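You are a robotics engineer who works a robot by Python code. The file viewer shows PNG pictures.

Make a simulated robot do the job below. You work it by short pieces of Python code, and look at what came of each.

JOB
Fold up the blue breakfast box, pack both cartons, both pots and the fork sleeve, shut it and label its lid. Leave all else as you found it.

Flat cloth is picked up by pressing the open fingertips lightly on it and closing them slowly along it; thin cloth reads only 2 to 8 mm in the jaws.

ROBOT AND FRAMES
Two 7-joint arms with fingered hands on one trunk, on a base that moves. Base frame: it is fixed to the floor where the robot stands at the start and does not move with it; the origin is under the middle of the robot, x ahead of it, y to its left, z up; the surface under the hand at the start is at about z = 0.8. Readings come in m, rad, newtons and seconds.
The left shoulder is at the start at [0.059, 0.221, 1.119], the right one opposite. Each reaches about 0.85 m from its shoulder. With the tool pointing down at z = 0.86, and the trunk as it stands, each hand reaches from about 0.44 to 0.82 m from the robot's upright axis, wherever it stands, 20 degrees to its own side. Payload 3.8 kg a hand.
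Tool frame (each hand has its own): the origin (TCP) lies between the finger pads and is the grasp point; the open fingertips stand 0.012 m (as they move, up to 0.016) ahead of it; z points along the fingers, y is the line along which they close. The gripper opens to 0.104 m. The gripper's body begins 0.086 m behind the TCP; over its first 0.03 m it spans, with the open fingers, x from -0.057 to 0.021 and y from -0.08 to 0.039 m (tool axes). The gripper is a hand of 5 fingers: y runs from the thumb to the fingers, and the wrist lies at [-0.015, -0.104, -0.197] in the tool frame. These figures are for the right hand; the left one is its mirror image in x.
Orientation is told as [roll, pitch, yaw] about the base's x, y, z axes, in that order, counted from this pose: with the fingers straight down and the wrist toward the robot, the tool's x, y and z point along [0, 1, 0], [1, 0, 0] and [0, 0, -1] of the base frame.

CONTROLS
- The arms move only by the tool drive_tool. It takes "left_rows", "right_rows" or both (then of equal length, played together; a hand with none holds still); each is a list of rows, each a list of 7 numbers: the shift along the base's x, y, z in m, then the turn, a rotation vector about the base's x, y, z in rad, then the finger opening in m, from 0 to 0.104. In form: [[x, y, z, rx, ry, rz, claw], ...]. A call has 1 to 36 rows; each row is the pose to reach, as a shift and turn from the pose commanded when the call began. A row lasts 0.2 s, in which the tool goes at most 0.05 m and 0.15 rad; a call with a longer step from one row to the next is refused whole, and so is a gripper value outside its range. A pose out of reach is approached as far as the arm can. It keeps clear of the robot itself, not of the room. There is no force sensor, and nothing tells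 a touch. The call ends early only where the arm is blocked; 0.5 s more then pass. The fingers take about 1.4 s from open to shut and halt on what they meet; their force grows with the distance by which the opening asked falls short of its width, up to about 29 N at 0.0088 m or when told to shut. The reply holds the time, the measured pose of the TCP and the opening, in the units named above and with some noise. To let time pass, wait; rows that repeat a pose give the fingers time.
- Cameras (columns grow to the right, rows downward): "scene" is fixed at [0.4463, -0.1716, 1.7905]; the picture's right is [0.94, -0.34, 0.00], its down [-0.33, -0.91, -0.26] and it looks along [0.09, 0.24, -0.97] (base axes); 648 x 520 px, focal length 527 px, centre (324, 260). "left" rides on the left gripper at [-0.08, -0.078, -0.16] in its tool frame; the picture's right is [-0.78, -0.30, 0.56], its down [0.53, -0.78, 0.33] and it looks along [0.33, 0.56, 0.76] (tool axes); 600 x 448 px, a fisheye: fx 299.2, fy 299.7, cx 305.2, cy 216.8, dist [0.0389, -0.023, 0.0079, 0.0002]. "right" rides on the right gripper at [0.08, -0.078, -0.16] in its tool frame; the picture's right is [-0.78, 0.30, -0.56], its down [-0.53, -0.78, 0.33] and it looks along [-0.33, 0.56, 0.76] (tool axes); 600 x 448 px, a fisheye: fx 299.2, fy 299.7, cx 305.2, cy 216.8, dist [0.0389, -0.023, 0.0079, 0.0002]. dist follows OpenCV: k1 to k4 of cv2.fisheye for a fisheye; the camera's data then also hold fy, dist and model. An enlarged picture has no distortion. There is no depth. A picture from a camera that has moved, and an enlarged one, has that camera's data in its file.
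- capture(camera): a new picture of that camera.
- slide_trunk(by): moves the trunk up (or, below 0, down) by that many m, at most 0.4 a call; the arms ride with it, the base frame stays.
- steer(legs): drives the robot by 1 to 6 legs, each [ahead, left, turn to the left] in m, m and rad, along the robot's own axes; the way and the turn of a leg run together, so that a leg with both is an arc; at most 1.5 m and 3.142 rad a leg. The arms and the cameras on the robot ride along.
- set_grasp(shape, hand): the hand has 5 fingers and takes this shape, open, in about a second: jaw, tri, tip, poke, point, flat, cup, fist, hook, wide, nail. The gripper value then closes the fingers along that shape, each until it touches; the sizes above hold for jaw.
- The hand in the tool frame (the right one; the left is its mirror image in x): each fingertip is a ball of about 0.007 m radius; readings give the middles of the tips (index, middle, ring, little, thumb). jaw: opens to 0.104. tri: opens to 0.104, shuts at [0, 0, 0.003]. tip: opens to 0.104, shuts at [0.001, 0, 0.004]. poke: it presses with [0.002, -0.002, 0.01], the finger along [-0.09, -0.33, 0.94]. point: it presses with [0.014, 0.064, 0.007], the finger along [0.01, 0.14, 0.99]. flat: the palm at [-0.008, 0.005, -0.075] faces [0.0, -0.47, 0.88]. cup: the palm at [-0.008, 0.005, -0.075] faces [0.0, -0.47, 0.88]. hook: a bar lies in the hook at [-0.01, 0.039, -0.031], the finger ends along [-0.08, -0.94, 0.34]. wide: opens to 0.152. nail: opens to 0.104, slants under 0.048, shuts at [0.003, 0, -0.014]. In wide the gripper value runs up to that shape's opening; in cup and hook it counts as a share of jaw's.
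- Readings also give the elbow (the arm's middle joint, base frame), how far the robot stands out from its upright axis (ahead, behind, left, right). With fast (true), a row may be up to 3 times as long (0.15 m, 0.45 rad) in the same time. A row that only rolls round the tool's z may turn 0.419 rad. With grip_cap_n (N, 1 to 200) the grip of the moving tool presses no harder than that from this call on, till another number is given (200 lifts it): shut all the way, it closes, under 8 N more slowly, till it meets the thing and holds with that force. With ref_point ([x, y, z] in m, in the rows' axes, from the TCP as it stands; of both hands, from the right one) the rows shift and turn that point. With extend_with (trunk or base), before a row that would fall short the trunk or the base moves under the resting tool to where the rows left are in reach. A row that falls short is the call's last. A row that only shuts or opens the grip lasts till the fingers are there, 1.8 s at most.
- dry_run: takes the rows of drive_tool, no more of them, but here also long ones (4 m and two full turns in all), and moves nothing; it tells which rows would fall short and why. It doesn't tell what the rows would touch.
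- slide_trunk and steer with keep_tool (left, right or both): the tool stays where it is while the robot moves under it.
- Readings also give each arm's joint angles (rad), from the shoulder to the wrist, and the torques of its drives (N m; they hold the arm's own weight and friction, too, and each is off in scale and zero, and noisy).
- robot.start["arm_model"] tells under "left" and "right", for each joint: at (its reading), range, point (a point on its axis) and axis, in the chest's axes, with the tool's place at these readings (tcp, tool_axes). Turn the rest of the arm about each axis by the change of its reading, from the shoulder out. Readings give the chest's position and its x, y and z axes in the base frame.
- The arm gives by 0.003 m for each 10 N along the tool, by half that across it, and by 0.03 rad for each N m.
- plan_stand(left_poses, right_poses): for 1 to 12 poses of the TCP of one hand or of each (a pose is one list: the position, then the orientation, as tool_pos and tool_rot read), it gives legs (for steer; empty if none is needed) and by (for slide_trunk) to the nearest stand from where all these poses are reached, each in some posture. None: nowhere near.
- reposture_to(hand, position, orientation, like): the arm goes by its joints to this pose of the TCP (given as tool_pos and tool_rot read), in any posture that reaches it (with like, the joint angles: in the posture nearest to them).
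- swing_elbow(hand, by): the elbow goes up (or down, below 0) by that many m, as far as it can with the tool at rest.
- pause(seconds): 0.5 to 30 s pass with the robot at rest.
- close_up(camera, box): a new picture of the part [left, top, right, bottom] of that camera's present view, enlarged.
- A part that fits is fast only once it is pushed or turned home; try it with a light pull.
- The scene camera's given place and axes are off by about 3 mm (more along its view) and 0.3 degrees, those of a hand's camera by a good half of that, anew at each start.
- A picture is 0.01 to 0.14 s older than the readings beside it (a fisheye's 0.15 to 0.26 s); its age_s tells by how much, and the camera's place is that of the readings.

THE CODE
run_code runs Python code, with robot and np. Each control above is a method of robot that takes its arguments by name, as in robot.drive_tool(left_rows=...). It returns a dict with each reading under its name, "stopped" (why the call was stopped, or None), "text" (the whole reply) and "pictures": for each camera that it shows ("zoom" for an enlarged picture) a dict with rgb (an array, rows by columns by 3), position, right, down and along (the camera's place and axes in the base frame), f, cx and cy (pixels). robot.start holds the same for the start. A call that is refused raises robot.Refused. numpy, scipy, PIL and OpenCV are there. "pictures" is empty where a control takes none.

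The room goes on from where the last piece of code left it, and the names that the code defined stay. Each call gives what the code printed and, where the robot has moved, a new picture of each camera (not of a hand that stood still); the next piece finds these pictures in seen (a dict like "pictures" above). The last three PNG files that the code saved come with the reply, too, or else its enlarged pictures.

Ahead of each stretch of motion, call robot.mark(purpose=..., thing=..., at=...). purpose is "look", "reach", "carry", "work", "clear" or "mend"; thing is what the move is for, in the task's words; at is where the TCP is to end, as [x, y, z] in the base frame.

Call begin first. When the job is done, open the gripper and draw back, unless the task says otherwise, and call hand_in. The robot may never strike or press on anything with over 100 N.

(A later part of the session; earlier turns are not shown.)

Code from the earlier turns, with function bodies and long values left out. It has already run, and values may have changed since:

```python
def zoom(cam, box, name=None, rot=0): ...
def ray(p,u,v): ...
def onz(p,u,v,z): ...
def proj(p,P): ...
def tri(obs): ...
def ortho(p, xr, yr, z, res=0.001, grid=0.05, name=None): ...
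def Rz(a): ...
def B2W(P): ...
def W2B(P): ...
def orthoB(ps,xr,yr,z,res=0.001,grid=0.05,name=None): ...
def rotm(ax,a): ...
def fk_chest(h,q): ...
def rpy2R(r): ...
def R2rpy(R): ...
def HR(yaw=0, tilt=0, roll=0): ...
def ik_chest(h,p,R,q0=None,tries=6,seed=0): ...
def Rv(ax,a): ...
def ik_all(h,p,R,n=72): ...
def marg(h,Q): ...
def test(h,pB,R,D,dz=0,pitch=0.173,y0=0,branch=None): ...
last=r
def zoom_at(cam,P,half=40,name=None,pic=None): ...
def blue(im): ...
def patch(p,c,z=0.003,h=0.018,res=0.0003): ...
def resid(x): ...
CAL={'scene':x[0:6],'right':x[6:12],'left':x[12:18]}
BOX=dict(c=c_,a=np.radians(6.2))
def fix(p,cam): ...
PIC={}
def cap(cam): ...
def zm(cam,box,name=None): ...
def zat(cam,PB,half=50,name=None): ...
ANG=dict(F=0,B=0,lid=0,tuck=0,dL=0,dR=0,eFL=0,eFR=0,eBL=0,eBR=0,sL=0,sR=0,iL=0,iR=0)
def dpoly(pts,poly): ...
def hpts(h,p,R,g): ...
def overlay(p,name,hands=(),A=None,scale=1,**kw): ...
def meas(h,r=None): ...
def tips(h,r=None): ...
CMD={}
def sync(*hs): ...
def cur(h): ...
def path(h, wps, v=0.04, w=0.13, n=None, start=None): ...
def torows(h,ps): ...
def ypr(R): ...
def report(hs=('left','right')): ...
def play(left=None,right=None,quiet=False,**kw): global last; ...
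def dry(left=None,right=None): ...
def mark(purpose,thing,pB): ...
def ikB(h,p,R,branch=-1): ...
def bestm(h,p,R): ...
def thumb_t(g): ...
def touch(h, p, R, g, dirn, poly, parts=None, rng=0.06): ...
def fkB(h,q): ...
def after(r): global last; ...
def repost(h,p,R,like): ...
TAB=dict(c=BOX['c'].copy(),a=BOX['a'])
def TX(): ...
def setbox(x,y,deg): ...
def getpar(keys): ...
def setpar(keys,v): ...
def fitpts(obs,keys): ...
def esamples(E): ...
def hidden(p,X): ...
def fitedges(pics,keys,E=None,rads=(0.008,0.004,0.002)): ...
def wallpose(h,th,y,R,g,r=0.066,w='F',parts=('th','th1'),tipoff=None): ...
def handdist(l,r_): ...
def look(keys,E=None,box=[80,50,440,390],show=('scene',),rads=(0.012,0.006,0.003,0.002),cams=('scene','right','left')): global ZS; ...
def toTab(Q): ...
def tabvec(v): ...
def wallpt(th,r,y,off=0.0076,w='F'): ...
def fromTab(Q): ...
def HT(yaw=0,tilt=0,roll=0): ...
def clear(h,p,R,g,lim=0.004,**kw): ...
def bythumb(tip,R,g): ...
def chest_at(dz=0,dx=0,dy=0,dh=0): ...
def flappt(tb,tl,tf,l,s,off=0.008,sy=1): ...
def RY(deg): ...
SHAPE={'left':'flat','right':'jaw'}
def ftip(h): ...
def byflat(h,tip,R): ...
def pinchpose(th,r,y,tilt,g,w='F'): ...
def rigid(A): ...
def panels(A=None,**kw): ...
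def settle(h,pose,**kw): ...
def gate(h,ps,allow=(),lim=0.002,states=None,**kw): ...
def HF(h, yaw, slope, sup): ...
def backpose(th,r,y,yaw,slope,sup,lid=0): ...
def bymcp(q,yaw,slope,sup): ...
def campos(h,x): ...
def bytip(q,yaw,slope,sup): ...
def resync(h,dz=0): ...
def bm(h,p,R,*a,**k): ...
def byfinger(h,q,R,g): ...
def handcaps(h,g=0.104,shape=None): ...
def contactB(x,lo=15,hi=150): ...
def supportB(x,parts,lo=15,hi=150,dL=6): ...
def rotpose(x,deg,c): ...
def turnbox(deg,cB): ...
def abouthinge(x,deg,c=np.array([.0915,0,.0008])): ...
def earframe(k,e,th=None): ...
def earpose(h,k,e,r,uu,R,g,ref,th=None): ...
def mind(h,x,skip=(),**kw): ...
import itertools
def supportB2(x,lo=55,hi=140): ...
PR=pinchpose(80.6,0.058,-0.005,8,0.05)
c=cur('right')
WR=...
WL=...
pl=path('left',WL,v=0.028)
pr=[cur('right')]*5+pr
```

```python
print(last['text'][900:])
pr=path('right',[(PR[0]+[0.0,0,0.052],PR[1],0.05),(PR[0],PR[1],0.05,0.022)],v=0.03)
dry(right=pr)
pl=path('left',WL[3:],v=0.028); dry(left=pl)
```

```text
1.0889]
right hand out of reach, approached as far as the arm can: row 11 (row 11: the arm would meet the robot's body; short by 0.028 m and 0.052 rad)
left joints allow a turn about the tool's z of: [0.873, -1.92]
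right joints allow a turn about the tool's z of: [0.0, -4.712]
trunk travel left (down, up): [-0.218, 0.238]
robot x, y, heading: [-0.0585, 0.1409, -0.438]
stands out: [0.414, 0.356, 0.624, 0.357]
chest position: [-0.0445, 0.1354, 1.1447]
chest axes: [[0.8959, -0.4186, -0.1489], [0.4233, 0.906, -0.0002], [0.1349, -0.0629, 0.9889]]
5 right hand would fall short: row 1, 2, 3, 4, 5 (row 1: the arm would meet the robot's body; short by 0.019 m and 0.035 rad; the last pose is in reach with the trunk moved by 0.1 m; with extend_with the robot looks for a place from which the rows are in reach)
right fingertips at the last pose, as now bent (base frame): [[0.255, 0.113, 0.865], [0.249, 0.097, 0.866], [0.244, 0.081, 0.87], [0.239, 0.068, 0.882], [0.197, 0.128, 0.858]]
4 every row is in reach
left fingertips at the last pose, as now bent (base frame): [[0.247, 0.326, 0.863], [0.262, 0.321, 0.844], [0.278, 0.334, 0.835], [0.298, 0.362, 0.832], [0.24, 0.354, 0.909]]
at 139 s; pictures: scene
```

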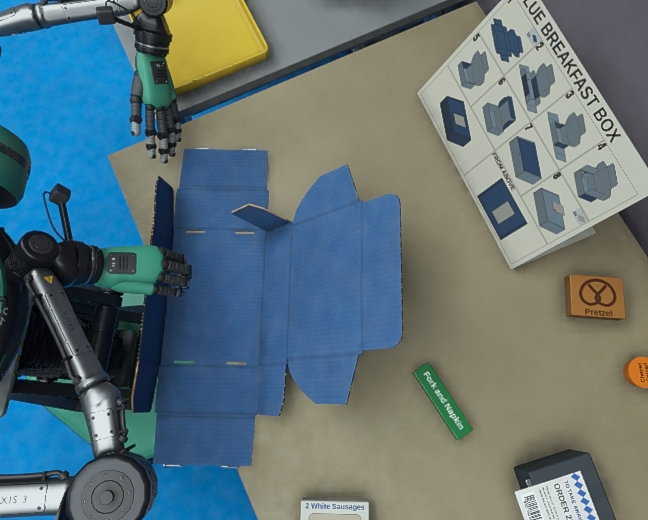

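```python
def sidept(sy,s,r,off=0.0078,x=0):
    t=np.radians(s); return np.array([x,sy*(.133+r*np.cos(t)+off*np.sin(t)),.0008+r*np.sin(t)-off*np.cos(t)])
def innerpt(sy,s,i,r,off=0.0078,x=0):
    d=lambda a:np.array([0,sy*np.cos(np.radians(a)),np.sin(np.radians(a))])
    return np.array([x,sy*.133,.0008])+d(s)*.0835+d(s+i/2)*.006+d(s+i)*r+d(s+i-90)*off
def rollpose(sy,i,rf,zt,s=90,x=-0.012,sq=0):
    a=sidept(sy,s,zt,x=x); b=innerpt(sy,s,i,rf,x=x); d=b-a; tilt=np.degrees(np.arctan2(d[2],-sy*d[1])); R=HR(-90*sy,tilt); g=np.linalg.norm(d)-0.015
    return ((a+b)/2-R@[0,-0.0005,0.0035],R,max(g-sq,0))
RS=[(45,0.05,0.068),(70,0.056,0.062),(90,0.058,0.056),(120,0.056,0.05),(150,0.052,0.044),(180,0.046,0.04)]
SHAPE['left']='jaw'
for sy,h in((1,'left'),(-1,'right')):
  for i,rf,zt in RS:
    x=rollpose(sy,i,rf,zt); S='L' if sy>0 else 'R'
    print(h,i,x[0].round(3),ypr(x[1]),round(x[2],3),clear(h,*x,lim=0.008,**{'s'+S:90,'i'+S:i,'eF'+S:90,'eB'+S:90,'F':85,'B':85}))
SHAPE['left']='flat'
x,y,hd=last['robot x, y, heading']; print('robot in box',W2B([x,y,.8]).round(3),np.degrees(hd-BOX['a']),toTab(W2B([x,y,.8])))
```

```text
left 45 [-0.012  0.124  0.102] [-90.   57.2   0. ] 0.059 ['eFL/th 2', 'sL/th -1', 'iL/idx -1']
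left 70 [-0.012  0.112  0.092] [-90.   40.8  -0. ] 0.066 ['eFL/th 2', 'sL/th -1', 'iL/idx -1']
left 90 [-0.012  0.107  0.08 ] [-90.   29.4   0. ] 0.065 ['eFL/th 2', 'sL/th -1', 'iL/idx -1']
left 120 [-0.012  0.108  0.062] [-90.   13.1   0. ] 0.052 ['eFL/th 2', 'sL/th -1', 'iL/idx -1']
left 150 [-0.012  0.117  0.048] [-90.   -0.1   0. ] 0.031 ['eFL/th 2', 'sL/th -1', 'iL/idx -1']
left 180 [-0.012  0.129  0.043] [-90.   -6.6   0. ] 0.007 ['eFL/idx 2', 'eBL/ring 3', 'sL/th -1', 'iL/idx -1']
right 45 [-0.012 -0.124  0.102] [90.  57.2  0. ] 0.059 ['eFR/th 2', 'sR/th -1', 'iR/idx -1']
right 70 [-0.012 -0.112  0.092] [90.  40.8  0. ] 0.066 ['eFR/th 2', 'sR/th -1', 'iR/idx -1']
right 90 [-0.012 -0.107  0.08 ] [90.  29.4  0. ] 0.065 ['eFR/th 2', 'sR/th -1', 'iR/idx -1']
right 120 [-0.012 -0.108  0.062] [90.  13.1  0. ] 0.052 ['eFR/th 2', 'sR/th -1', 'iR/idx -1']
right 150 [-0.012 -0.117  0.048] [90.  -0.1  0. ] 0.031 ['eFR/th 2', 'sR/th -1', 'iR/idx -1']
right 180 [-0.012 -0.129  0.043] [90.  -6.6  0. ] 0.007 ['eFR/idx 2', 'eBR/ring 3', 'sR/th -1', 'iR/idx -1']
robot in box [-0.373 -0.083 -0.004] -4.339713717921495 [-0.40722359 -0.00093683 -0.0038    ]
at 139 s; pictures: none, as the robot has not moved
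```

```python
FES=[(-6,-96,44,62),(40,-100,44,58),(90,-104,44,58),(125,-104,44,64),(152,-105,44,70)]
KL={'eFL%d'%e:earpose('left','eFL',e,0.064,0.04,HF('left',yaw,sl,sup),.104,ftip('left'),th=84) for e,yaw,sl,sup in FES[::2]}
KL['under']=bytip([-0.04,0.27,0.013],-80,26,0); KL['pre']=bytip([-0.06,0.33,0.015],-80,26,0); KL['flat90']=bytip([-0.02,0.145,0.07],-90,10,0)
KL['r45']=rollpose(1,*RS[0]); KL['r90']=rollpose(1,*RS[2]); KL['r180']=rollpose(1,*RS[5]); KL['pin']=(np.array([-0.015,0,0.008]),HR(-15,4),0.05)
KR={'pinch':PR,'lift':(PR[0]+[0.03,0,0.06],HR(0,-2),0),'pin':(np.array([-0.015,-0.02,0.008]),HR(15,4),0.05),'r45':rollpose(-1,*RS[0]),'r90':rollpose(-1,*RS[2]),'r180':rollpose(-1,*RS[5]),
    'below':(np.array([-0.03,-0.26,-0.065]),HR(75,55),0),'eF':(np.array([-0.125,-0.195,0.035]),HR(60,30),0),'eB':(np.array([0.15,-0.2,0.03]),HR(95,42),0)}
def bm2(h,p,R,**k):
    c,C=chest_at(**k); Q=ik_all(h,C.T@(B2W(p)-c),C.T@Rz(BOX['a'])@R,n=48); Q=Q[(Q[:,1]>0.1)&(Q[:,1]<1.9)&(Q[:,0]<2.2)&(Q[:,5]<0)]
    return -1 if len(Q)==0 else round(float(marg(h,Q).max()),2)
for dz in (0,0.05):
  for dx in (-0.05,-0.1,-0.15):
    for dy in (0,0.05,0.1):
        k=dict(dz=dz,dx=dx,dy=dy,dh=0.05)
        print(dz,dx,dy,[bm2('left',*x[:2],**k) for x in KL.values()],[bm2('right',*x[:2],**k) for x in KR.values()])
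print(list(KL),list(KR))
```

```text
0 -0.05 0 [0.55, 0.54, 0.6, 0.5, 0.38, 0.47, 0.47, 0.66, 0.5, 0.15] [0.12, 0.37, 0.45, 0.73, 0.58, 0.57, 0.62, 0.02, 0.44]
0 -0.05 0.05 [0.44, 0.61, 0.56, 0.59, 0.48, 0.57, 0.55, 0.58, 0.46, 0.21] [0.13, 0.21, 0.33, 0.67, 0.57, 0.52, 0.53, 0.07, 0.32]
0 -0.05 0.1 [0.32, 0.62, 0.51, 0.67, 0.57, 0.66, 0.64, 0.52, 0.45, 0.3] [-1, 0.07, 0.22, 0.58, 0.6, 0.49, 0.43, 0.16, -1]
0 -0.1 0 [0.52, 0.5, 0.56, 0.49, 0.36, 0.45, 0.47, 0.7, 0.7, 0.31] [0.37, 0.48, 0.59, 0.71, 0.79, 0.77, 0.6, 0.15, -1]
0 -0.1 0.05 [0.55, 0.57, 0.62, 0.59, 0.48, 0.55, 0.55, 0.77, 0.67, 0.37] [0.22, 0.33, 0.47, 0.63, 0.78, 0.72, 0.51, 0.2, -1]
0 -0.1 0.1 [0.47, 0.64, 0.68, 0.67, 0.57, 0.65, 0.63, 0.72, 0.65, 0.45] [0.08, 0.2, 0.37, 0.55, 0.77, 0.7, 0.41, 0.28, -1]
0 -0.15 0 [0.51, 0.44, 0.51, 0.46, 0.3, 0.4, 0.43, 0.68, 0.87, 0.49] [0.48, 0.62, 0.75, 0.66, 0.84, 0.93, 0.56, 0.3, -1]
0 -0.15 0.05 [0.58, 0.51, 0.58, 0.57, 0.46, 0.52, 0.53, 0.75, 0.89, 0.54] [0.33, 0.48, 0.63, 0.59, 0.78, 0.9, 0.45, 0.34, -1]
0 -0.15 0.1 [0.64, 0.58, 0.64, 0.66, 0.56, 0.62, 0.62, 0.82, 0.88, 0.62] [0.21, 0.35, 0.54, 0.5, 0.72, 0.89, 0.34, 0.42, -1]
0.05 -0.05 0 [0.49, 0.58, 0.65, 0.51, 0.37, 0.45, 0.44, 0.74, 0.61, 0.29] [0.25, 0.42, 0.57, 0.71, 0.71, 0.67, 0.57, 0.19, -1]
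0.05 -0.05 0.05 [0.55, 0.66, 0.69, 0.61, 0.5, 0.56, 0.54, 0.71, 0.57, 0.35] [0.23, 0.26, 0.45, 0.63, 0.71, 0.62, 0.47, 0.24, -1]
0.05 -0.05 0.1 [0.45, 0.72, 0.63, 0.7, 0.6, 0.66, 0.63, 0.65, 0.56, 0.43] [0.09, 0.13, 0.35, 0.54, 0.73, 0.6, 0.38, 0.31, -1]
0.05 -0.1 0 [0.58, 0.53, 0.6, 0.48, 0.31, 0.41, 0.41, 0.71, 0.81, 0.45] [0.44, 0.54, 0.71, 0.66, 0.9, 0.88, 0.52, 0.31, -1]
0.05 -0.1 0.05 [0.66, 0.6, 0.66, 0.6, 0.48, 0.53, 0.52, 0.8, 0.78, 0.5] [0.32, 0.39, 0.6, 0.59, 0.84, 0.83, 0.44, 0.36, -1]
0.05 -0.1 0.1 [0.6, 0.67, 0.72, 0.69, 0.59, 0.63, 0.61, 0.86, 0.76, 0.58] [0.19, 0.26, 0.5, 0.5, 0.78, 0.81, 0.25, 0.43, -1]
0.05 -0.15 0 [0.55, 0.45, 0.53, 0.4, -1, 0.33, 0.37, 0.68, 0.89, 0.62] [0.56, 0.62, 0.74, 0.6, 0.85, 0.95, 0.3, 0.46, -1]
0.05 -0.15 0.05 [0.63, 0.54, 0.6, 0.57, 0.43, 0.47, 0.47, 0.76, 0.97, 0.67] [0.43, 0.54, 0.76, 0.52, 0.79, 0.95, -1, 0.5, -1]
0.05 -0.15 0.1 [0.7, 0.61, 0.67, 0.67, 0.57, 0.58, 0.57, 0.83, 0.99, 0.75] [0.31, 0.42, 0.67, 0.46, 0.73, 0.95, -1, 0.57, -1]
['eFL-6', 'eFL90', 'eFL152', 'under', 'pre', 'flat90', 'r45', 'r90', 'r180', 'pin'] ['pinch', 'lift', 'pin', 'r45', 'r90', 'r180', 'below', 'eF', 'eB']
at 139 s; pictures: none, as the robot has not moved
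```

```python
mark('reach','front wall of the box',PR[0])
after(robot.steer(legs=[[-0.11,0.01,0.04]],keep_tool='both'))
print(last['text'][-500:]); report(); 
g_=CMD['right'][2]; sync(); CMD['right'][2]=g_
pr=path('right',[(PR[0]+[0.0,0,0.052],PR[1],0.05),(PR[0],PR[1],0.05,0.022)],v=0.03)
pl=path('left',WL[3:],v=0.028); dry(left=pl,right=pr)
```

```text
002], [-0.0414, 0.0319, -0.0119], [0.0002, -0.0313, 0.0031]]
right_joint angles: [1.6, 0.234, -1.609, 2.059, 0.675, -1.653, 1.66]
right_joint torques: [12.28, -0.01, 8.08, 0.82, -0.96, 0.03, 0.09]
right_elbow: [0.0644, -0.1784, 1.102]
trunk travel left (down, up): [-0.218, 0.239]
robot x, y, heading: [-0.1519, 0.1923, -0.395]
stands out: [0.473, 0.379, 0.603, 0.363]
chest position: [-0.1392, 0.1892, 1.1447]
chest axes: [[0.9124, -0.381, -0.1498], [0.3854, 0.9228, 0.0], [0.1382, -0.0577, 0.9887]]
left p [-0.1795  0.3261  0.0798] err [-1.  -0.5 -1.1] ypr [-57.1 -11.9 -45.6] g 0.0001 q [-0.646, 1.415, 0.586, 1.63, 2.238, -1.646, -0.693] tq [5.45, 8.81, 7.95, 0.69, 1.0, -0.2, -0.18]
right p [-0.0666  0.0173  0.1104] err [ 1.3  0.3 -0.1] ypr [5.9 6.8 0.1] g 0.0438 q [1.6, 0.234, -1.609, 2.059, 0.675, -1.653, 1.66] tq [12.28, -0.01, 8.08, 0.82, -0.96, 0.03, 0.09]
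5 every row is in reach
left fingertips at the last pose, as now bent (base frame): [[0.249, 0.326, 0.866], [0.264, 0.32, 0.846], [0.28, 0.334, 0.836], [0.3, 0.361, 0.833], [0.241, 0.354, 0.911]]
right fingertips at the last pose, as now bent (base frame): [[0.253, 0.113, 0.865], [0.247, 0.097, 0.865], [0.242, 0.081, 0.869], [0.237, 0.067, 0.881], [0.194, 0.128, 0.858]]
at 142 s; pictures: scene
```

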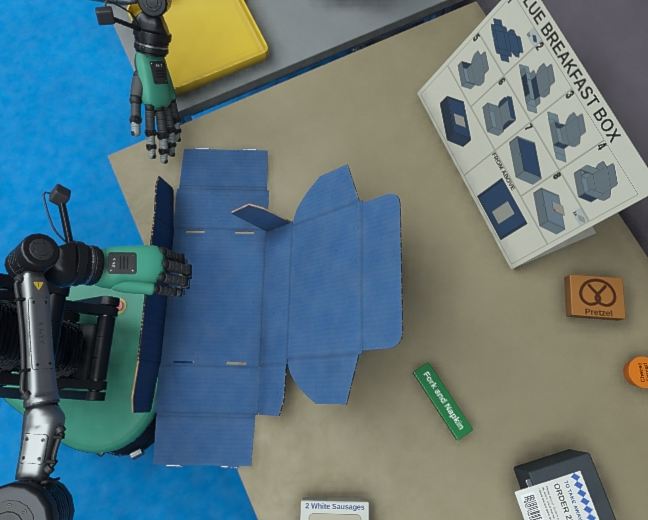

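```python
def play(left=None,right=None,quiet=False,check=True,**kw):
    global last
    ps={h:list(x) for h,x in(('left',left),('right',right)) if x}; N=max(map(len,ps.values()))
    for h in ps: ps[h]+=[ps[h][-1]]*(N-len(ps[h]))
    if check:
        sub={h:[ps[h][i] for i in (np.linspace(0,N-1,36).round().astype(int) if N>36 else range(N))] for h in ps}
        t=robot.dry_run(**{h+'_rows':torows(h,sub[h]) for h in ps})['text']
        if 'fall short' in t: print('NOT PLAYED:',t[:700]); return False
    k=int(np.ceil(N/36)); step=int(np.ceil(N/k))
    for i in range(0,N,step):
        r=robot.drive_tool(**{h+'_rows':torows(h,ps[h][i:i+step]) for h in ps},**kw); last=r
        for h in ps:
            p,R,g=ps[h][i:i+step][-1]; CMD[h]=[B2W(p),Rz(BOX['a'])@R,g]
        for c_,p_ in r['pictures'].items():
            if c_ in CAL: PIC[c_]=p_; PIC[c_]=fix(p_,c_)
        if r['stopped'] or 'out of reach' in r['text']:
            print('STOPPED',r['stopped'],[l for l in r['text'].split('\n') if 'reach' in l]); report(ps); sync(*ps); return False
    if not quiet: print('t',r['t'],'rows',N); report(ps)
    return True
ANG.update(F=79.8,B=49)
PR=pinchpose(79.8,0.058,-0.005,8,0.05)
pr=path('right',[(PR[0]+[0.0,0,0.052],PR[1],0.05),(PR[0],PR[1],0.045,0.022)],v=0.03)+[(PR[0],PR[1],0.0)]
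pl=path('left',WL[3:],v=0.022)
print([mind('right',x) for x in pr],[mind('left',x) for x in pl])
mark('reach','front wall of the box',PR[0])
play(left=pl,right=pr)
look(['x','y','a','F','B','lid','eBL','eFL'],show=('left','right'),box=[90,100,480,480],rads=(0.006,0.003,0.002))
print(tips('right').round(3))
```

```text
[(0.016, 'F/th'), (0.028, 'F/th'), (0.022, 'F/th'), (0.019, 'F/th'), (0.021, 'F/idx'), (-0.009, 'F/th')] [(0.025, 'eFL/mid'), (0.022, 'eFL/mid'), (0.019, 'eFL/mid'), (0.017, 'eFL/mid')]
t 145.9 rows 6
left p [-0.208   0.2781  0.0592] err [0.6 0.3 0.4] ypr [-58.8 -12.2 -45.2] g 0.0001 q [-0.668, 1.295, 0.593, 1.847, 2.129, -1.583, -0.595] tq [4.29, 8.03, 7.83, 1.69, 1.0, -0.1, -0.16]
right p [-0.1001 -0.0033  0.0603] err [ 2.1  1.7 -0.6] ypr [0.1 8.3 0.1] g 0.0 q [1.522, 0.236, -1.742, 2.15, 0.539, -1.752, 1.864] tq [11.65, -0.21, 7.4, 1.6, -0.82, -0.29, 0.17]
{'x': 318.0, 'y': 80.9, 'a': -23.8, 'F': 79.9, 'B': 48.5, 'lid': -0.7, 'eBL': 77.9, 'eFL': -6.4} n 477 med mm 0.68
[[-0.097  0.003  0.057]
 [-0.096 -0.015  0.057]
 [-0.097 -0.03   0.06 ]
 [-0.099 -0.045  0.072]
 [-0.109 -0.003  0.055]]
at 146 s; pictures: scene, right, left, o0.png, o1.png
```

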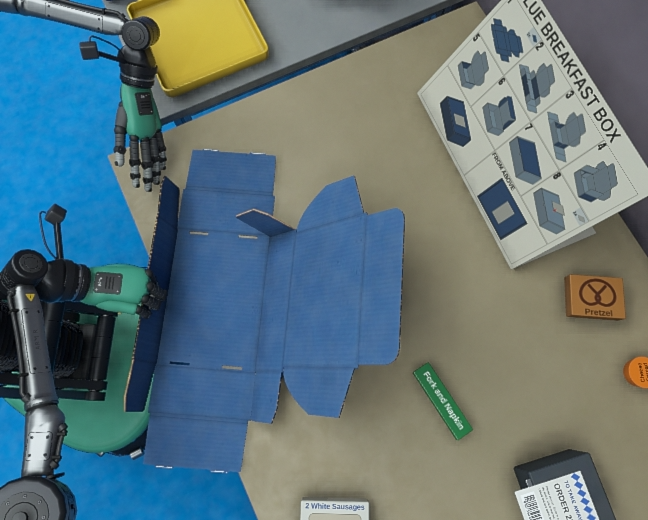

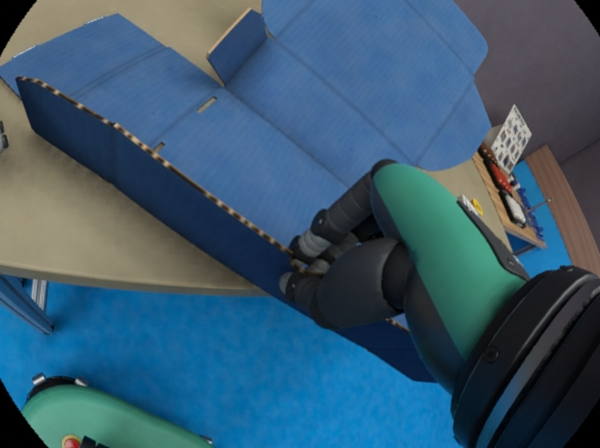

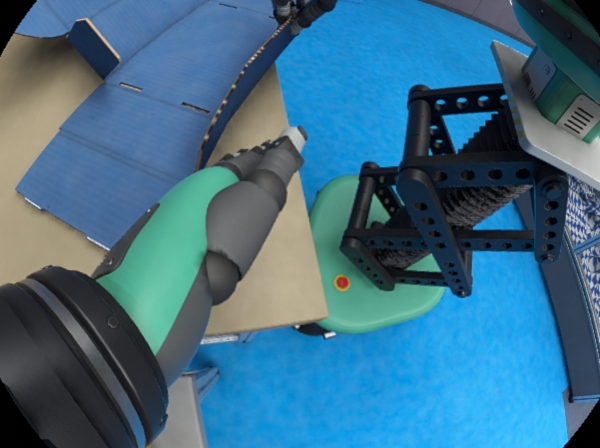

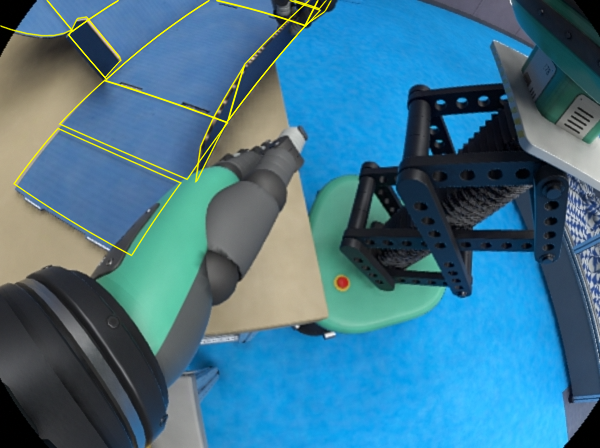

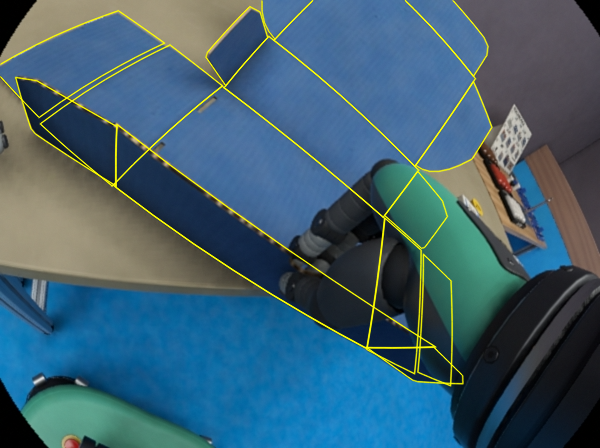

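```python
ANG.update(eBL=79)
FES=[(5,-96,44,62),(40,-99,44,60),(70,-101,44,58),(100,-103,44,58),(130,-104,44,64),(160,-105,44,70)]
EP=[earpose('left','eFL',e,0.064,0.04,HF('left',yaw,sl,sup),.104,ftip('left')) for e,yaw,sl,sup in FES]
rp=meas('right')
for s,x in zip(FES,EP): print(s,(x[0]+x[1]@ftip('left')).round(3),mind('left',x,skip=('eFL',),eFL=s[0]),handdist(x,rp))
ps=path('left',EP,v=0.02,w=0.1)
mark('work','front left ear of the box',ps[-1][0]); play(left=ps)
ANG.update(eFL=153)
look(['x','y','a','F','B','eBL','eFL'],show=('scene','left','right'),box=[90,100,480,480],rads=(0.008,0.004,0.002))
```

```text
(5, -96, 44, 62) [-0.104  0.195  0.039] (0.012, 'iL/lit') (np.float64(0.158), 'th', 'cam')
(40, -99, 44, 60) [-0.064  0.184  0.046] (0.019, 'iL/lit') (np.float64(0.16), 'idx', 'idx1')
(70, -101, 44, 58) [-0.042  0.16   0.05 ] (0.024, 'sL/lit') (np.float64(0.137), 'idx', 'idx1')
(100, -103, 44, 58) [-0.035  0.13   0.052] (0.027, 'sL/lit') (np.float64(0.109), 'idx', 'idx1')
(130, -104, 44, 64) [-0.04   0.101  0.051] (0.021, 'eBL/lit1') (np.float64(0.08), 'idx', 'idx1')
(160, -105, 44, 70) [-0.062  0.075  0.047] (0.021, 'F/idx') (np.float64(0.053), 'idx', 'idx1')
t 149.0 rows 13
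left p [-0.1249  0.1574  0.073 ] err [-0.1  0.   0.7] ypr [-64.2 -16.3 -50.5] g 0.0001 q [-0.92, 2.157, 0.525, 1.662, 2.759, -1.232, -0.726] tq [11.79, 3.64, 7.9, -1.45, 1.27, 0.08, -0.25]
{'x': 316.4, 'y': 84.0, 'a': -22.1, 'F': 82.4, 'B': 51.1, 'eBL': 82.2, 'eFL': 148.4} n 70 med mm 0.72
at 149 s; pictures: scene, left, o0.png, o1.png, o2.png
```

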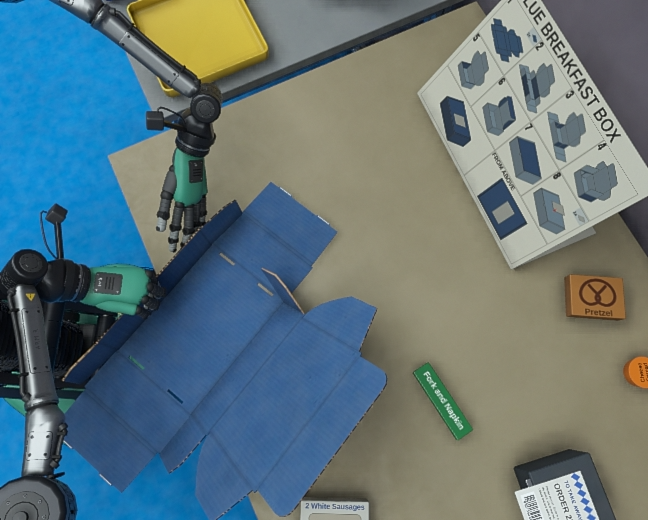

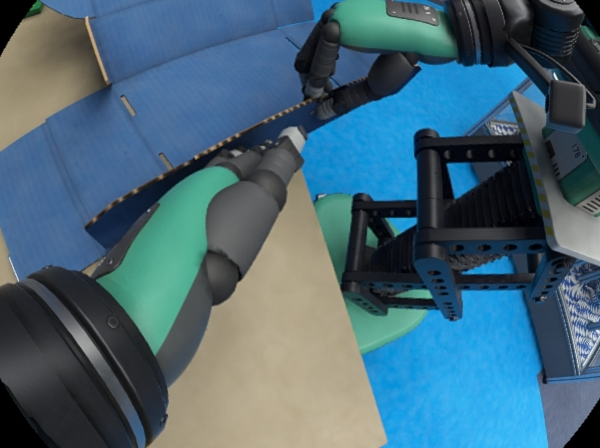

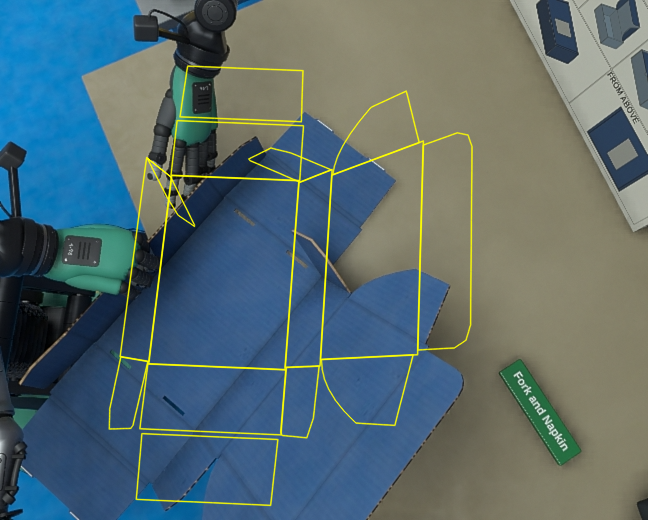

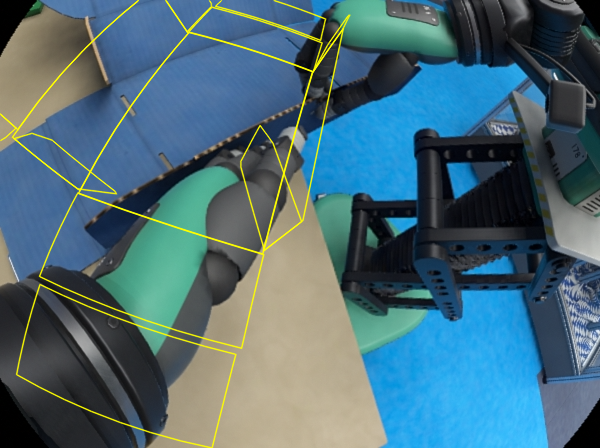

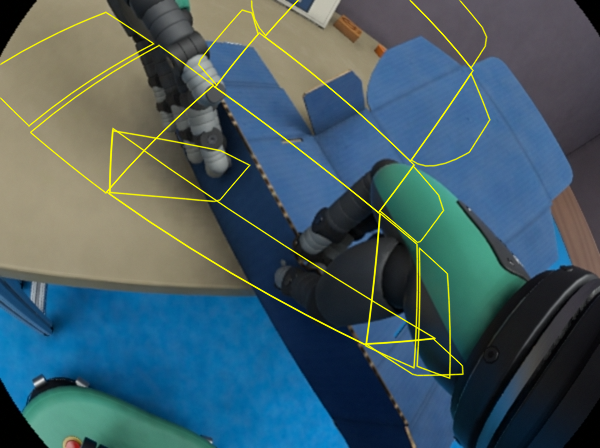

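```python
setbox(0.318,0.0809,-23.8); pv=tips('right')[[0,4]].mean(0)*[1,1,0]; turnbox(-33,pv)
ANG.update(F=80,B=49,eBL=79,eFL=-3,lid=0)
cap('scene'); ZS=zm('scene',[40,150,430,520])
obs=[(PIC['scene'],272,182,('iL',1)),(PIC['scene'],337,233,('iL',2)),(PIC['scene'],122,491,('iR',2))]
fitpts(obs,['x','y','a'])
look(['x','y','a','F','B','lid','eBL','eFL'],show=('scene','left','right'),box=[40,150,430,520],rads=(0.008,0.004,0.002))
print(toTab(np.zeros(3)),np.degrees(BOX['a']-TAB['a'])); print(tips('left').round(3),tips('right').round(3),ypr(meas('right')[1]))
```

```text
{'x': np.float64(280.5), 'y': np.float64(37.9), 'a': np.float64(-58.6)} res mm [2.4 3.6 4.2]
{'x': 281.6, 'y': 36.8, 'a': -58.0, 'F': 82.2, 'B': 51.3, 'lid': -3.1, 'eBL': 79.8, 'eFL': 3.8} n 450 med mm 0.51
[-0.08031691 -0.14118399  0.        ] -64.19530989258921
[[-0.121  0.075  0.068]
 [-0.111  0.083  0.047]
 [-0.111  0.103  0.036]
 [-0.12   0.135  0.033]
 [-0.143  0.088  0.116]] [[-0.096  0.004  0.056]
 [-0.095 -0.014  0.06 ]
 [-0.086 -0.03   0.063]
 [-0.075 -0.04   0.072]
 [-0.107 -0.005  0.057]] [36.7  8.2  0.1]
at 149 s; pictures: o0.png, o1.png, o2.png
```

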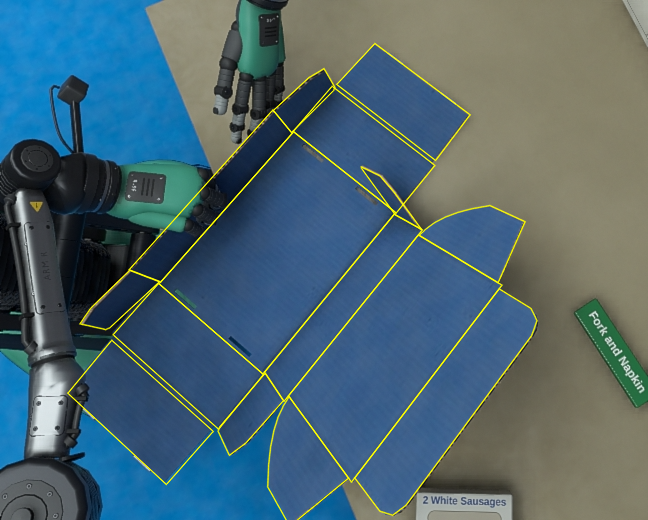

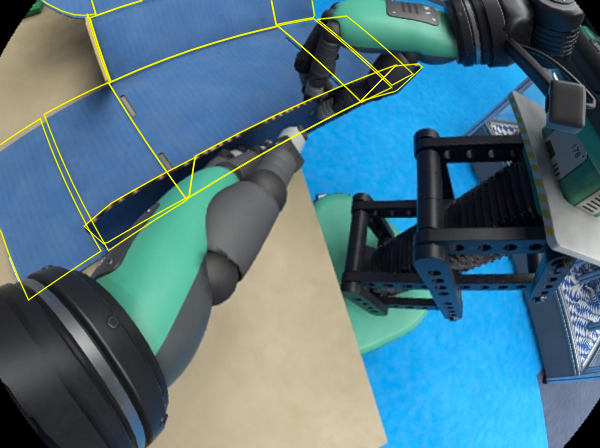

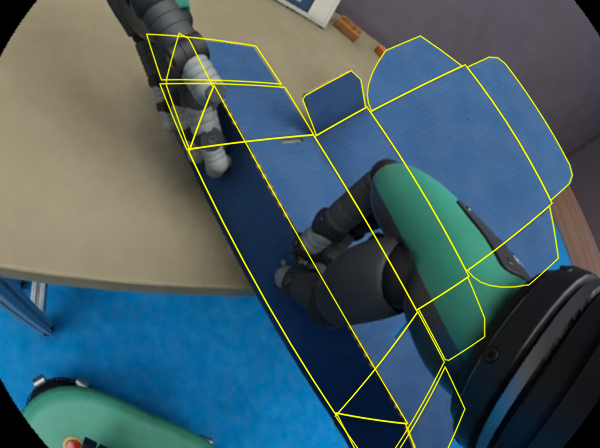

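```python
pv=tips('right')[[0,4]].mean(0)*[1,1,0]; rp=meas('right')
def inpose(y,yaw,sl,sup,r=0.055,gap=0):
    R=HF('left',yaw,sl,sup); t=np.radians(ANG['F']); n=np.array([np.sin(t),0,np.cos(t)]); q=wallpt(ANG['F'],r,y,0,'F')
    poly=np.array([wallpt(ANG['F'],0,-.13,0),wallpt(ANG['F'],.082,-.13,0),wallpt(ANG['F'],.082,.217,0),wallpt(ANG['F'],0,.217,0)])
    return (touch('left',q-R@ftip('left'),R,.104,n,poly,rng=0.1)+n*gap,R,.104)
for yaw,sl,sup in itertools.product((-70,-80),(50,60),(20,35,50)):
    x=inpose(0.095,yaw,sl,sup); xe=rotpose(inpose(0.095,yaw-22,sl,sup),35,pv)
    print((yaw,sl,sup),(x[0]+x[1]@ftip('left')).round(3),clear('left',*x,lim=0.012),handdist(x,rp)[0],bm2('left',*x[:2]),bm2('left',*xe[:2]),clear('left',*inpose(0.095,yaw-22,sl,sup),lim=0.012))
```

```text
(-70, 50, 20) [-0.07   0.095  0.059] ['F/idx -0'] 0.061 0.67 0.61 ['F/idx -0']
(-70, 50, 35) [-0.074  0.095  0.059] ['F/idx -0', 'eFL/mid1 9'] 0.057 0.65 0.59 ['F/idx -0']
(-70, 50, 50) [-0.079  0.095  0.058] ['F/idx -0', 'eFL/ring1 4'] 0.054 0.61 0.57 ['F/idx -0']
(-70, 60, 20) [-0.071  0.095  0.059] ['F/idx -0'] 0.059 0.65 0.52 ['F/idx -0']
(-70, 60, 35) [-0.075  0.095  0.059] ['F/idx -0'] 0.055 0.62 0.51 ['F/idx -0']
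(-70, 60, 50) [-0.08   0.095  0.058] ['F/idx -0', 'eFL/lit 7'] 0.052 0.59 0.49 ['F/idx -0']
(-80, 50, 20) [-0.07   0.095  0.059] ['F/idx -0'] 0.064 0.57 0.66 ['F/idx -0']
(-80, 50, 35) [-0.073  0.095  0.059] ['F/idx -0'] 0.06 0.55 0.63 ['F/idx -0']
(-80, 50, 50) [-0.078  0.095  0.058] ['F/idx -0', 'eFL/mid1 10'] 0.057 0.53 0.6 ['F/idx -0']
(-80, 60, 20) [-0.07   0.095  0.059] ['F/idx -0'] 0.062 0.63 0.63 ['F/idx -0']
(-80, 60, 35) [-0.074  0.095  0.059] ['F/idx -0'] 0.058 0.59 0.62 ['F/idx -0']
(-80, 60, 50) [-0.078  0.095  0.058] ['F/idx -0'] 0.054 0.56 0.6 ['F/idx -0']
at 149 s; pictures: none, as the robot has not moved
```

```python
x0=inpose(0.095,-74,55,25,gap=0.008)
W=[bytip([-0.128,0.088,0.105],-72,48,48),bytip([-0.095,0.093,0.125],-74,53,32),(x0[0]+[0.002,0,0.035],x0[1],.104),x0]
p1=path('left',W,v=0.025,w=0.12)
print([mind('left',x) for x in p1],[handdist(x,rp)[0] for x in p1])
W2=[rotpose(inpose(0.095,-74-22*t,55,25),35*t,pv) for t in (0.15,0.4,0.7,1)]
p2=path('left',W2,v=0.013,w=0.08,start=x0)
print(len(p2),[handdist(x,rp)[0] for x in p2])
if min(mind('left',x)[0] for x in p1[1:])>0.004:
    mark('mend','blank turned back by its front wall',p2[-1][0]); ok=play(left=p1+p2)
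    if ok:
        turnbox(34,pv)
        look(['x','y','a','F','B','lid','eBL','eFL'],show=('scene','left','right'),box=[90,100,480,480],rads=(0.012,0.006,0.003,0.002))
        print(toTab(np.zeros(3)),np.degrees(BOX['a']-TAB['a']))
```

```text
[(0.002, 'eFL/lit1'), (0.01, 'eFL/lit'), (0.015, 'F/mid'), (0.018, 'F/ring'), (0.019, 'F/ring'), (0.022, 'F/ring'), (0.031, 'F/ring'), (0.035, 'F/mid'), (0.024, 'F/idx'), (0.011, 'F/idx'), (0.008, 'F/idx')] [np.float64(0.054), np.float64(0.058), np.float64(0.062), np.float64(0.066), np.float64(0.065), np.float64(0.061), np.float64(0.057), np.float64(0.057), np.float64(0.056), np.float64(0.056), np.float64(0.059)]
8 [np.float64(0.06), np.float64(0.062), np.float64(0.066), np.float64(0.069), np.float64(0.072), np.float64(0.076), np.float64(0.079), np.float64(0.08)]
t 153.7 rows 19
left p [-0.2171  0.1586  0.0625] err [0.4 1.  0.6] ypr [-44.2  -9.4 -16.4] g 0.096 q [-0.703, 1.95, 0.496, 1.895, 2.309, -1.056, -1.025] tq [9.44, 6.19, 7.9, -1.17, 0.77, 0.2, -0.17]
{'x': 314.1, 'y': 73.1, 'a': -28.7, 'F': 78.4, 'B': 49.7, 'lid': -1.5, 'eBL': 79.7, 'eFL': -3.6} n 456 med mm 0.61
[-0.04410477 -0.10860081  0.        ] -34.85955047468041
at 154 s; pictures: scene, left, o0.png, o1.png, o2.png
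```

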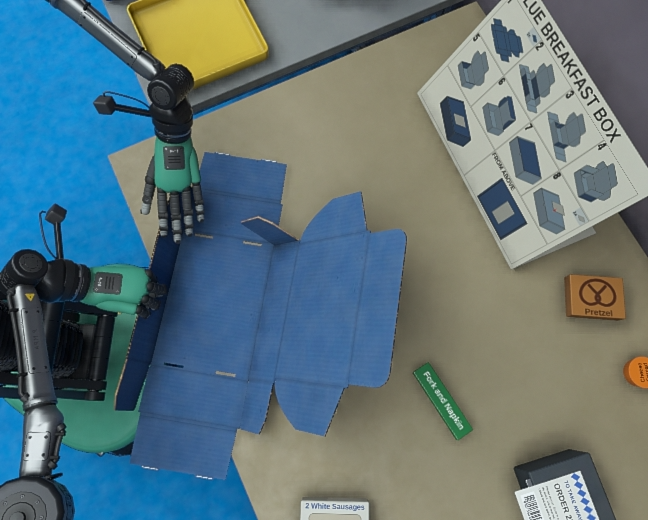

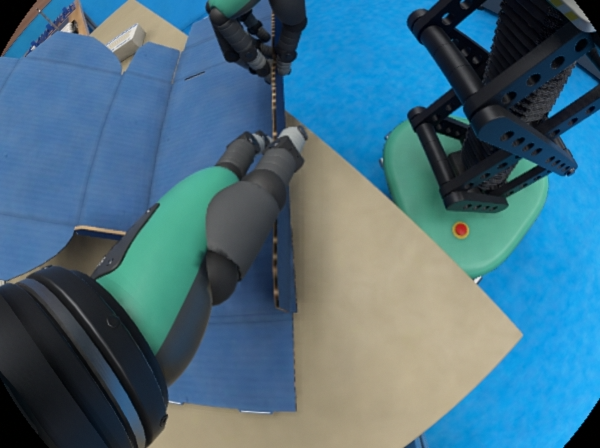

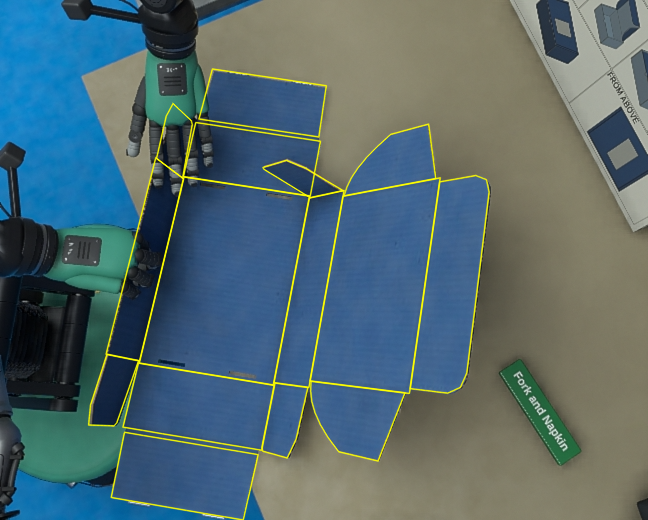

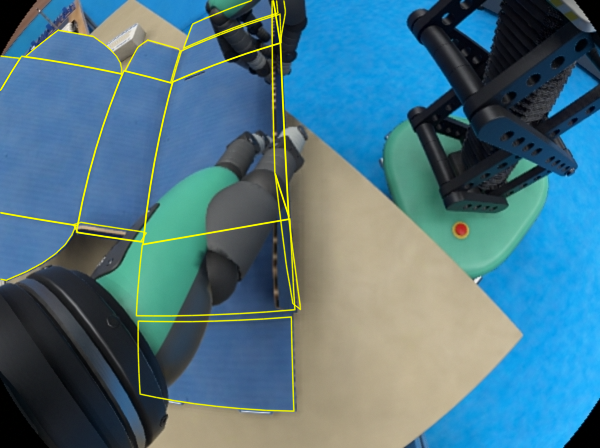

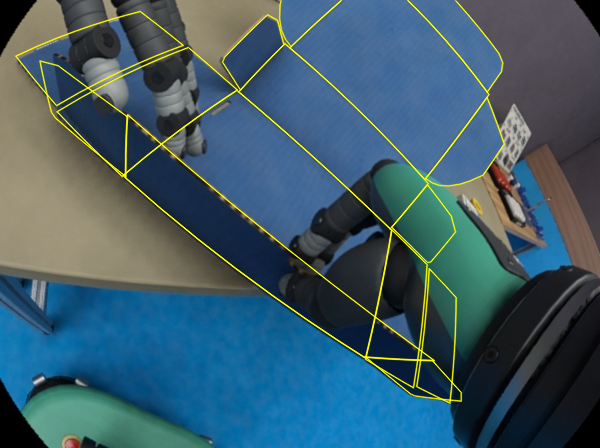

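```python
c=cur('right'); print(c[0].round(3),ypr(c[1]))
PIN=(np.array([-0.012,-0.008,0.0055]),HR(8,1),0.06)
WR=[(c[0]+[0,0,0.001],c[1],0.035),(c[0]+[-0.003,0,0.052],c[1],0.045),(np.array([-0.05,-0.006,0.118]),HR(8,4),0.055),(np.array([-0.016,-0.008,0.07]),PIN[1],0.06),(PIN[0]+[0,0,0.018],PIN[1],0.06),PIN+(0.008,)]
pr=[(c[0],c[1],0.04)]+path('right',WR[1:],v=0.035,start=(c[0],c[1],0.04))
t0=cur('left'); print((t0[0]+t0[1]@ftip('left')).round(3))
WL=[bytip([-0.074,0.105,0.10],-90,54,27),bytip([-0.095,0.14,0.128],-88,51,35),bytip([-0.138,0.185,0.10],-86,48,45),bytip([-0.138,0.198,0.044],-86,46,50)]
pl=[t0]+path('left',WL,v=0.025)
for i in range(max(len(pl),len(pr))):
    l=pl[min(i,len(pl)-1)]; r_=pr[min(i,len(pr)-1)]
    print(i,mind('left',l),'|',mind('right',r_),handdist(l,r_))
FES=[(5,-87,46,50),(40,-90,46,50),(70,-93,46,52),(100,-95,46,55),(130,-97,46,60),(160,-99,46,64)]
EP=[earpose('left','eFL',e,0.064,0.04,HF('left',yaw,sl,sup),.104,ftip('left'),th=f) for (e,yaw,sl,sup),f in zip(FES,(82,84,83,80,75,70))]
for s,x,f in zip(FES,EP,(82,84,83,80,75,70)): print(s,(x[0]+x[1]@ftip('left')).round(3),mind('left',x,skip=('eFL',),eFL=s[0],F=f),handdist(x,PIN),mind('right',PIN,skip=('base',),eFL=s[0],F=f))
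```

```text
[-0.102 -0.005  0.061] [7.9 8.  0. ]
[-0.079  0.1    0.059]
0 (-0.004, 'F/idx') | (0.017, 'F/th') (np.float64(0.079), 'mid', 'idx')
1 (0.002, 'F/idx') | (0.015, 'F/th') (np.float64(0.08), 'mid', 'idx')
2 (0.022, 'F/idx') | (0.026, 'F/th') (np.float64(0.084), 'mid', 'idx')
3 (0.037, 'F/mid') | (0.021, 'F/th') (np.float64(0.098), 'mid', 'idx')
4 (0.041, 'F/mid') | (0.032, 'F/th') (np.float64(0.104), 'th', 'cam')
5 (0.034, 'eFL/ring') | (0.039, 'F/th') (np.float64(0.104), 'idx1', 'cam')
6 (0.023, 'eFL/ring') | (0.038, 'F/th1') (np.float64(0.107), 'idx', 'cam')
7 (0.02, 'eFL/ring') | (0.011, 'base/th') (np.float64(0.11), 'idx', 'cam')
8 (0.015, 'eFL/ring') | (-0.0, 'base/th') (np.float64(0.119), 'idx', 'cam')
9 (0.016, 'eFL/ring') | (-0.007, 'base/th') (np.float64(0.134), 'idx', 'cam')
10 (0.019, 'eFL/ring') | (-0.008, 'base/th') (np.float64(0.143), 'idx', 'cam')
(5, -87, 46, 50) [-0.102  0.195  0.04 ] (0.015, 'sL/ring') (np.float64(0.137), 'th', 'cam') (-0.005, 'table/th')
(40, -90, 46, 50) [-0.061  0.184  0.044] (0.02, 'sL/ring') (np.float64(0.124), 'th', 'cam') (-0.005, 'table/th')
(70, -93, 46, 52) [-0.04   0.16   0.047] (0.024, 'sL/ring') (np.float64(0.103), 'th', 'cam') (-0.005, 'table/th')
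(100, -95, 46, 55) [-0.034  0.132  0.052] (0.028, 'sL/ring') (np.float64(0.078), 'th', 'cam') (-0.005, 'table/th')
(130, -97, 46, 60) [-0.045  0.101  0.055] (0.032, 'base/ring') (np.float64(0.049), 'th', 'cam') (-0.005, 'table/th')
(160, -99, 46, 64) [-0.072  0.075  0.05 ] (0.021, 'F/idx') (np.float64(0.028), 'th', 'cam') (-0.005, 'table/th')
at 154 s; pictures: none, as the robot has not moved
```

```python
mark('reach','base and front left ear of the box',PIN[0])
play(left=pl,right=pr)
look(['x','y','a','F','B','lid','eBL','eFL'],show=('scene','right'),box=[90,100,480,480],rads=(0.008,0.004,0.002)); print(tips('right').round(3),tips('left').round(3))
```

```text
t 157.6 rows 11
left p [-0.2139  0.271   0.0512] err [-0.2 -1.3 -0. ] ypr [-54.9  -8.7 -36.6] g 0.0 q [-0.346, 1.264, 0.354, 1.796, 2.023, -1.602, -0.712] tq [5.05, 10.25, 8.11, 2.16, 0.85, -0.14, -0.11]
right p [-0.0127 -0.0074  0.0108] err [-0.7  0.6  5.3] ypr [ 7.8  0.4 -0.1] g 0.0612 q [1.457, 0.305, -1.695, 1.833, 0.613, -1.447, 1.616] tq [9.17, -0.29, 3.8, 1.37, 0.24, 0.1, 0.0]
{'x': 314.9, 'y': 72.7, 'a': -28.7, 'F': 76.2, 'B': 50.6, 'lid': -2.0, 'eBL': 81.0, 'eFL': 3.5} n 405 med mm 0.59
[[ 0.021  0.003  0.007]
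 [ 0.025 -0.013  0.007]
 [ 0.026 -0.029  0.012]
 [ 0.032 -0.044  0.023]
 [-0.051 -0.013  0.008]] [[-0.155  0.192  0.063]
 [-0.136  0.195  0.045]
 [-0.126  0.216  0.036]
 [-0.118  0.248  0.036]
 [-0.181  0.215  0.104]]
at 158 s; pictures: scene, right, left, o0.png, o1.png
```

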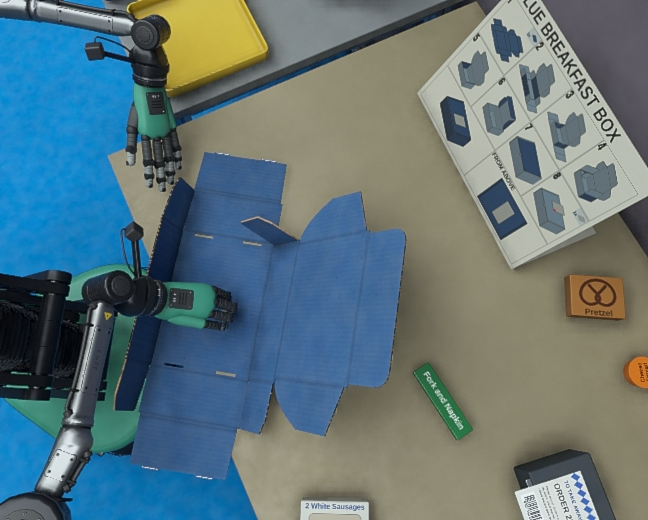

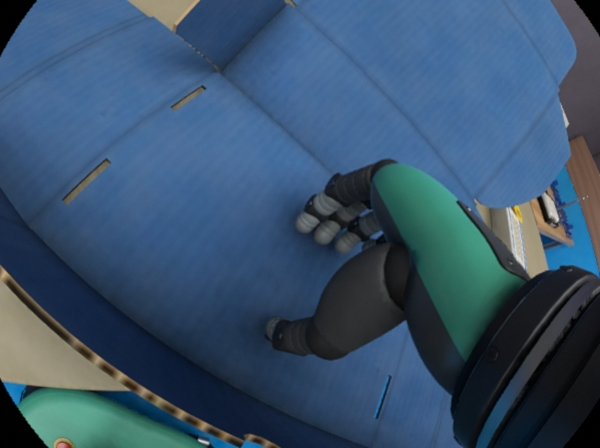

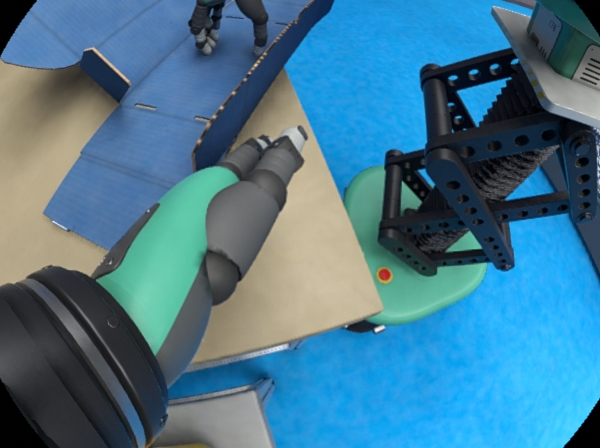

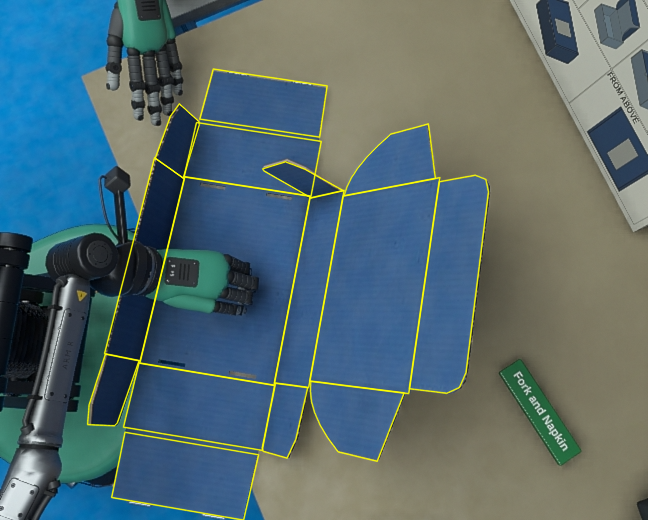

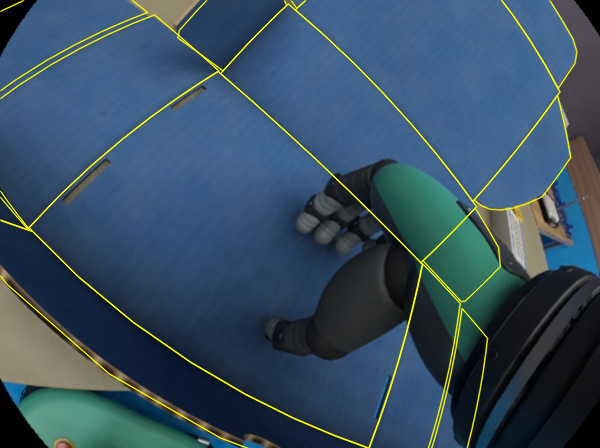

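```python
Fs=(78,81,80,77,72,67)
EP=[earpose('left','eFL',e,0.064,0.038,HF('left',yaw,sl,sup),.104,ftip('left'),th=f) for (e,yaw,sl,sup),f in zip(FES,Fs)]
print([(mind('left',x,skip=('eFL',),eFL=s[0],F=f),handdist(x,meas('right'))[0]) for s,x,f in zip(FES,EP,Fs)])
a0=BOX['a']; mark('work','front left ear of the box',EP[-1][0])
play(left=path('left',EP[:3],v=0.02,w=0.1))
ANG.update(eFL=62,F=80)
look(['x','y','a','F','eFL'],show=('scene',),box=[90,100,480,480],rads=(0.012,0.006,0.003,0.002))
print(np.degrees(BOX['a']-a0))
```

```text
[((0.013, 'sL/ring'), np.float64(0.14)), ((0.019, 'sL/ring'), np.float64(0.125)), ((0.024, 'sL/ring'), np.float64(0.104)), ((0.029, 'sL/ring'), np.float64(0.08)), ((0.032, 'base/ring'), np.float64(0.05)), ((0.022, 'F/idx'), np.float64(0.034))]
t 159.6 rows 7
left p [-0.109   0.2429  0.0577] err [0.5 1.6 0.4] ypr [-60.7  -9.5 -37.3] g 0.0 q [0.654, 1.0, -0.407, 1.471, 1.82, -1.817, -0.625] tq [10.48, 8.82, 7.64, 3.39, 1.22, 0.3, -0.16]
{'x': 314.8, 'y': 72.7, 'a': -28.6, 'F': 85.7, 'eFL': 55.2} n 403 med mm 0.67
0.08788490895251587
at 160 s; pictures: scene, left, o0.png
```

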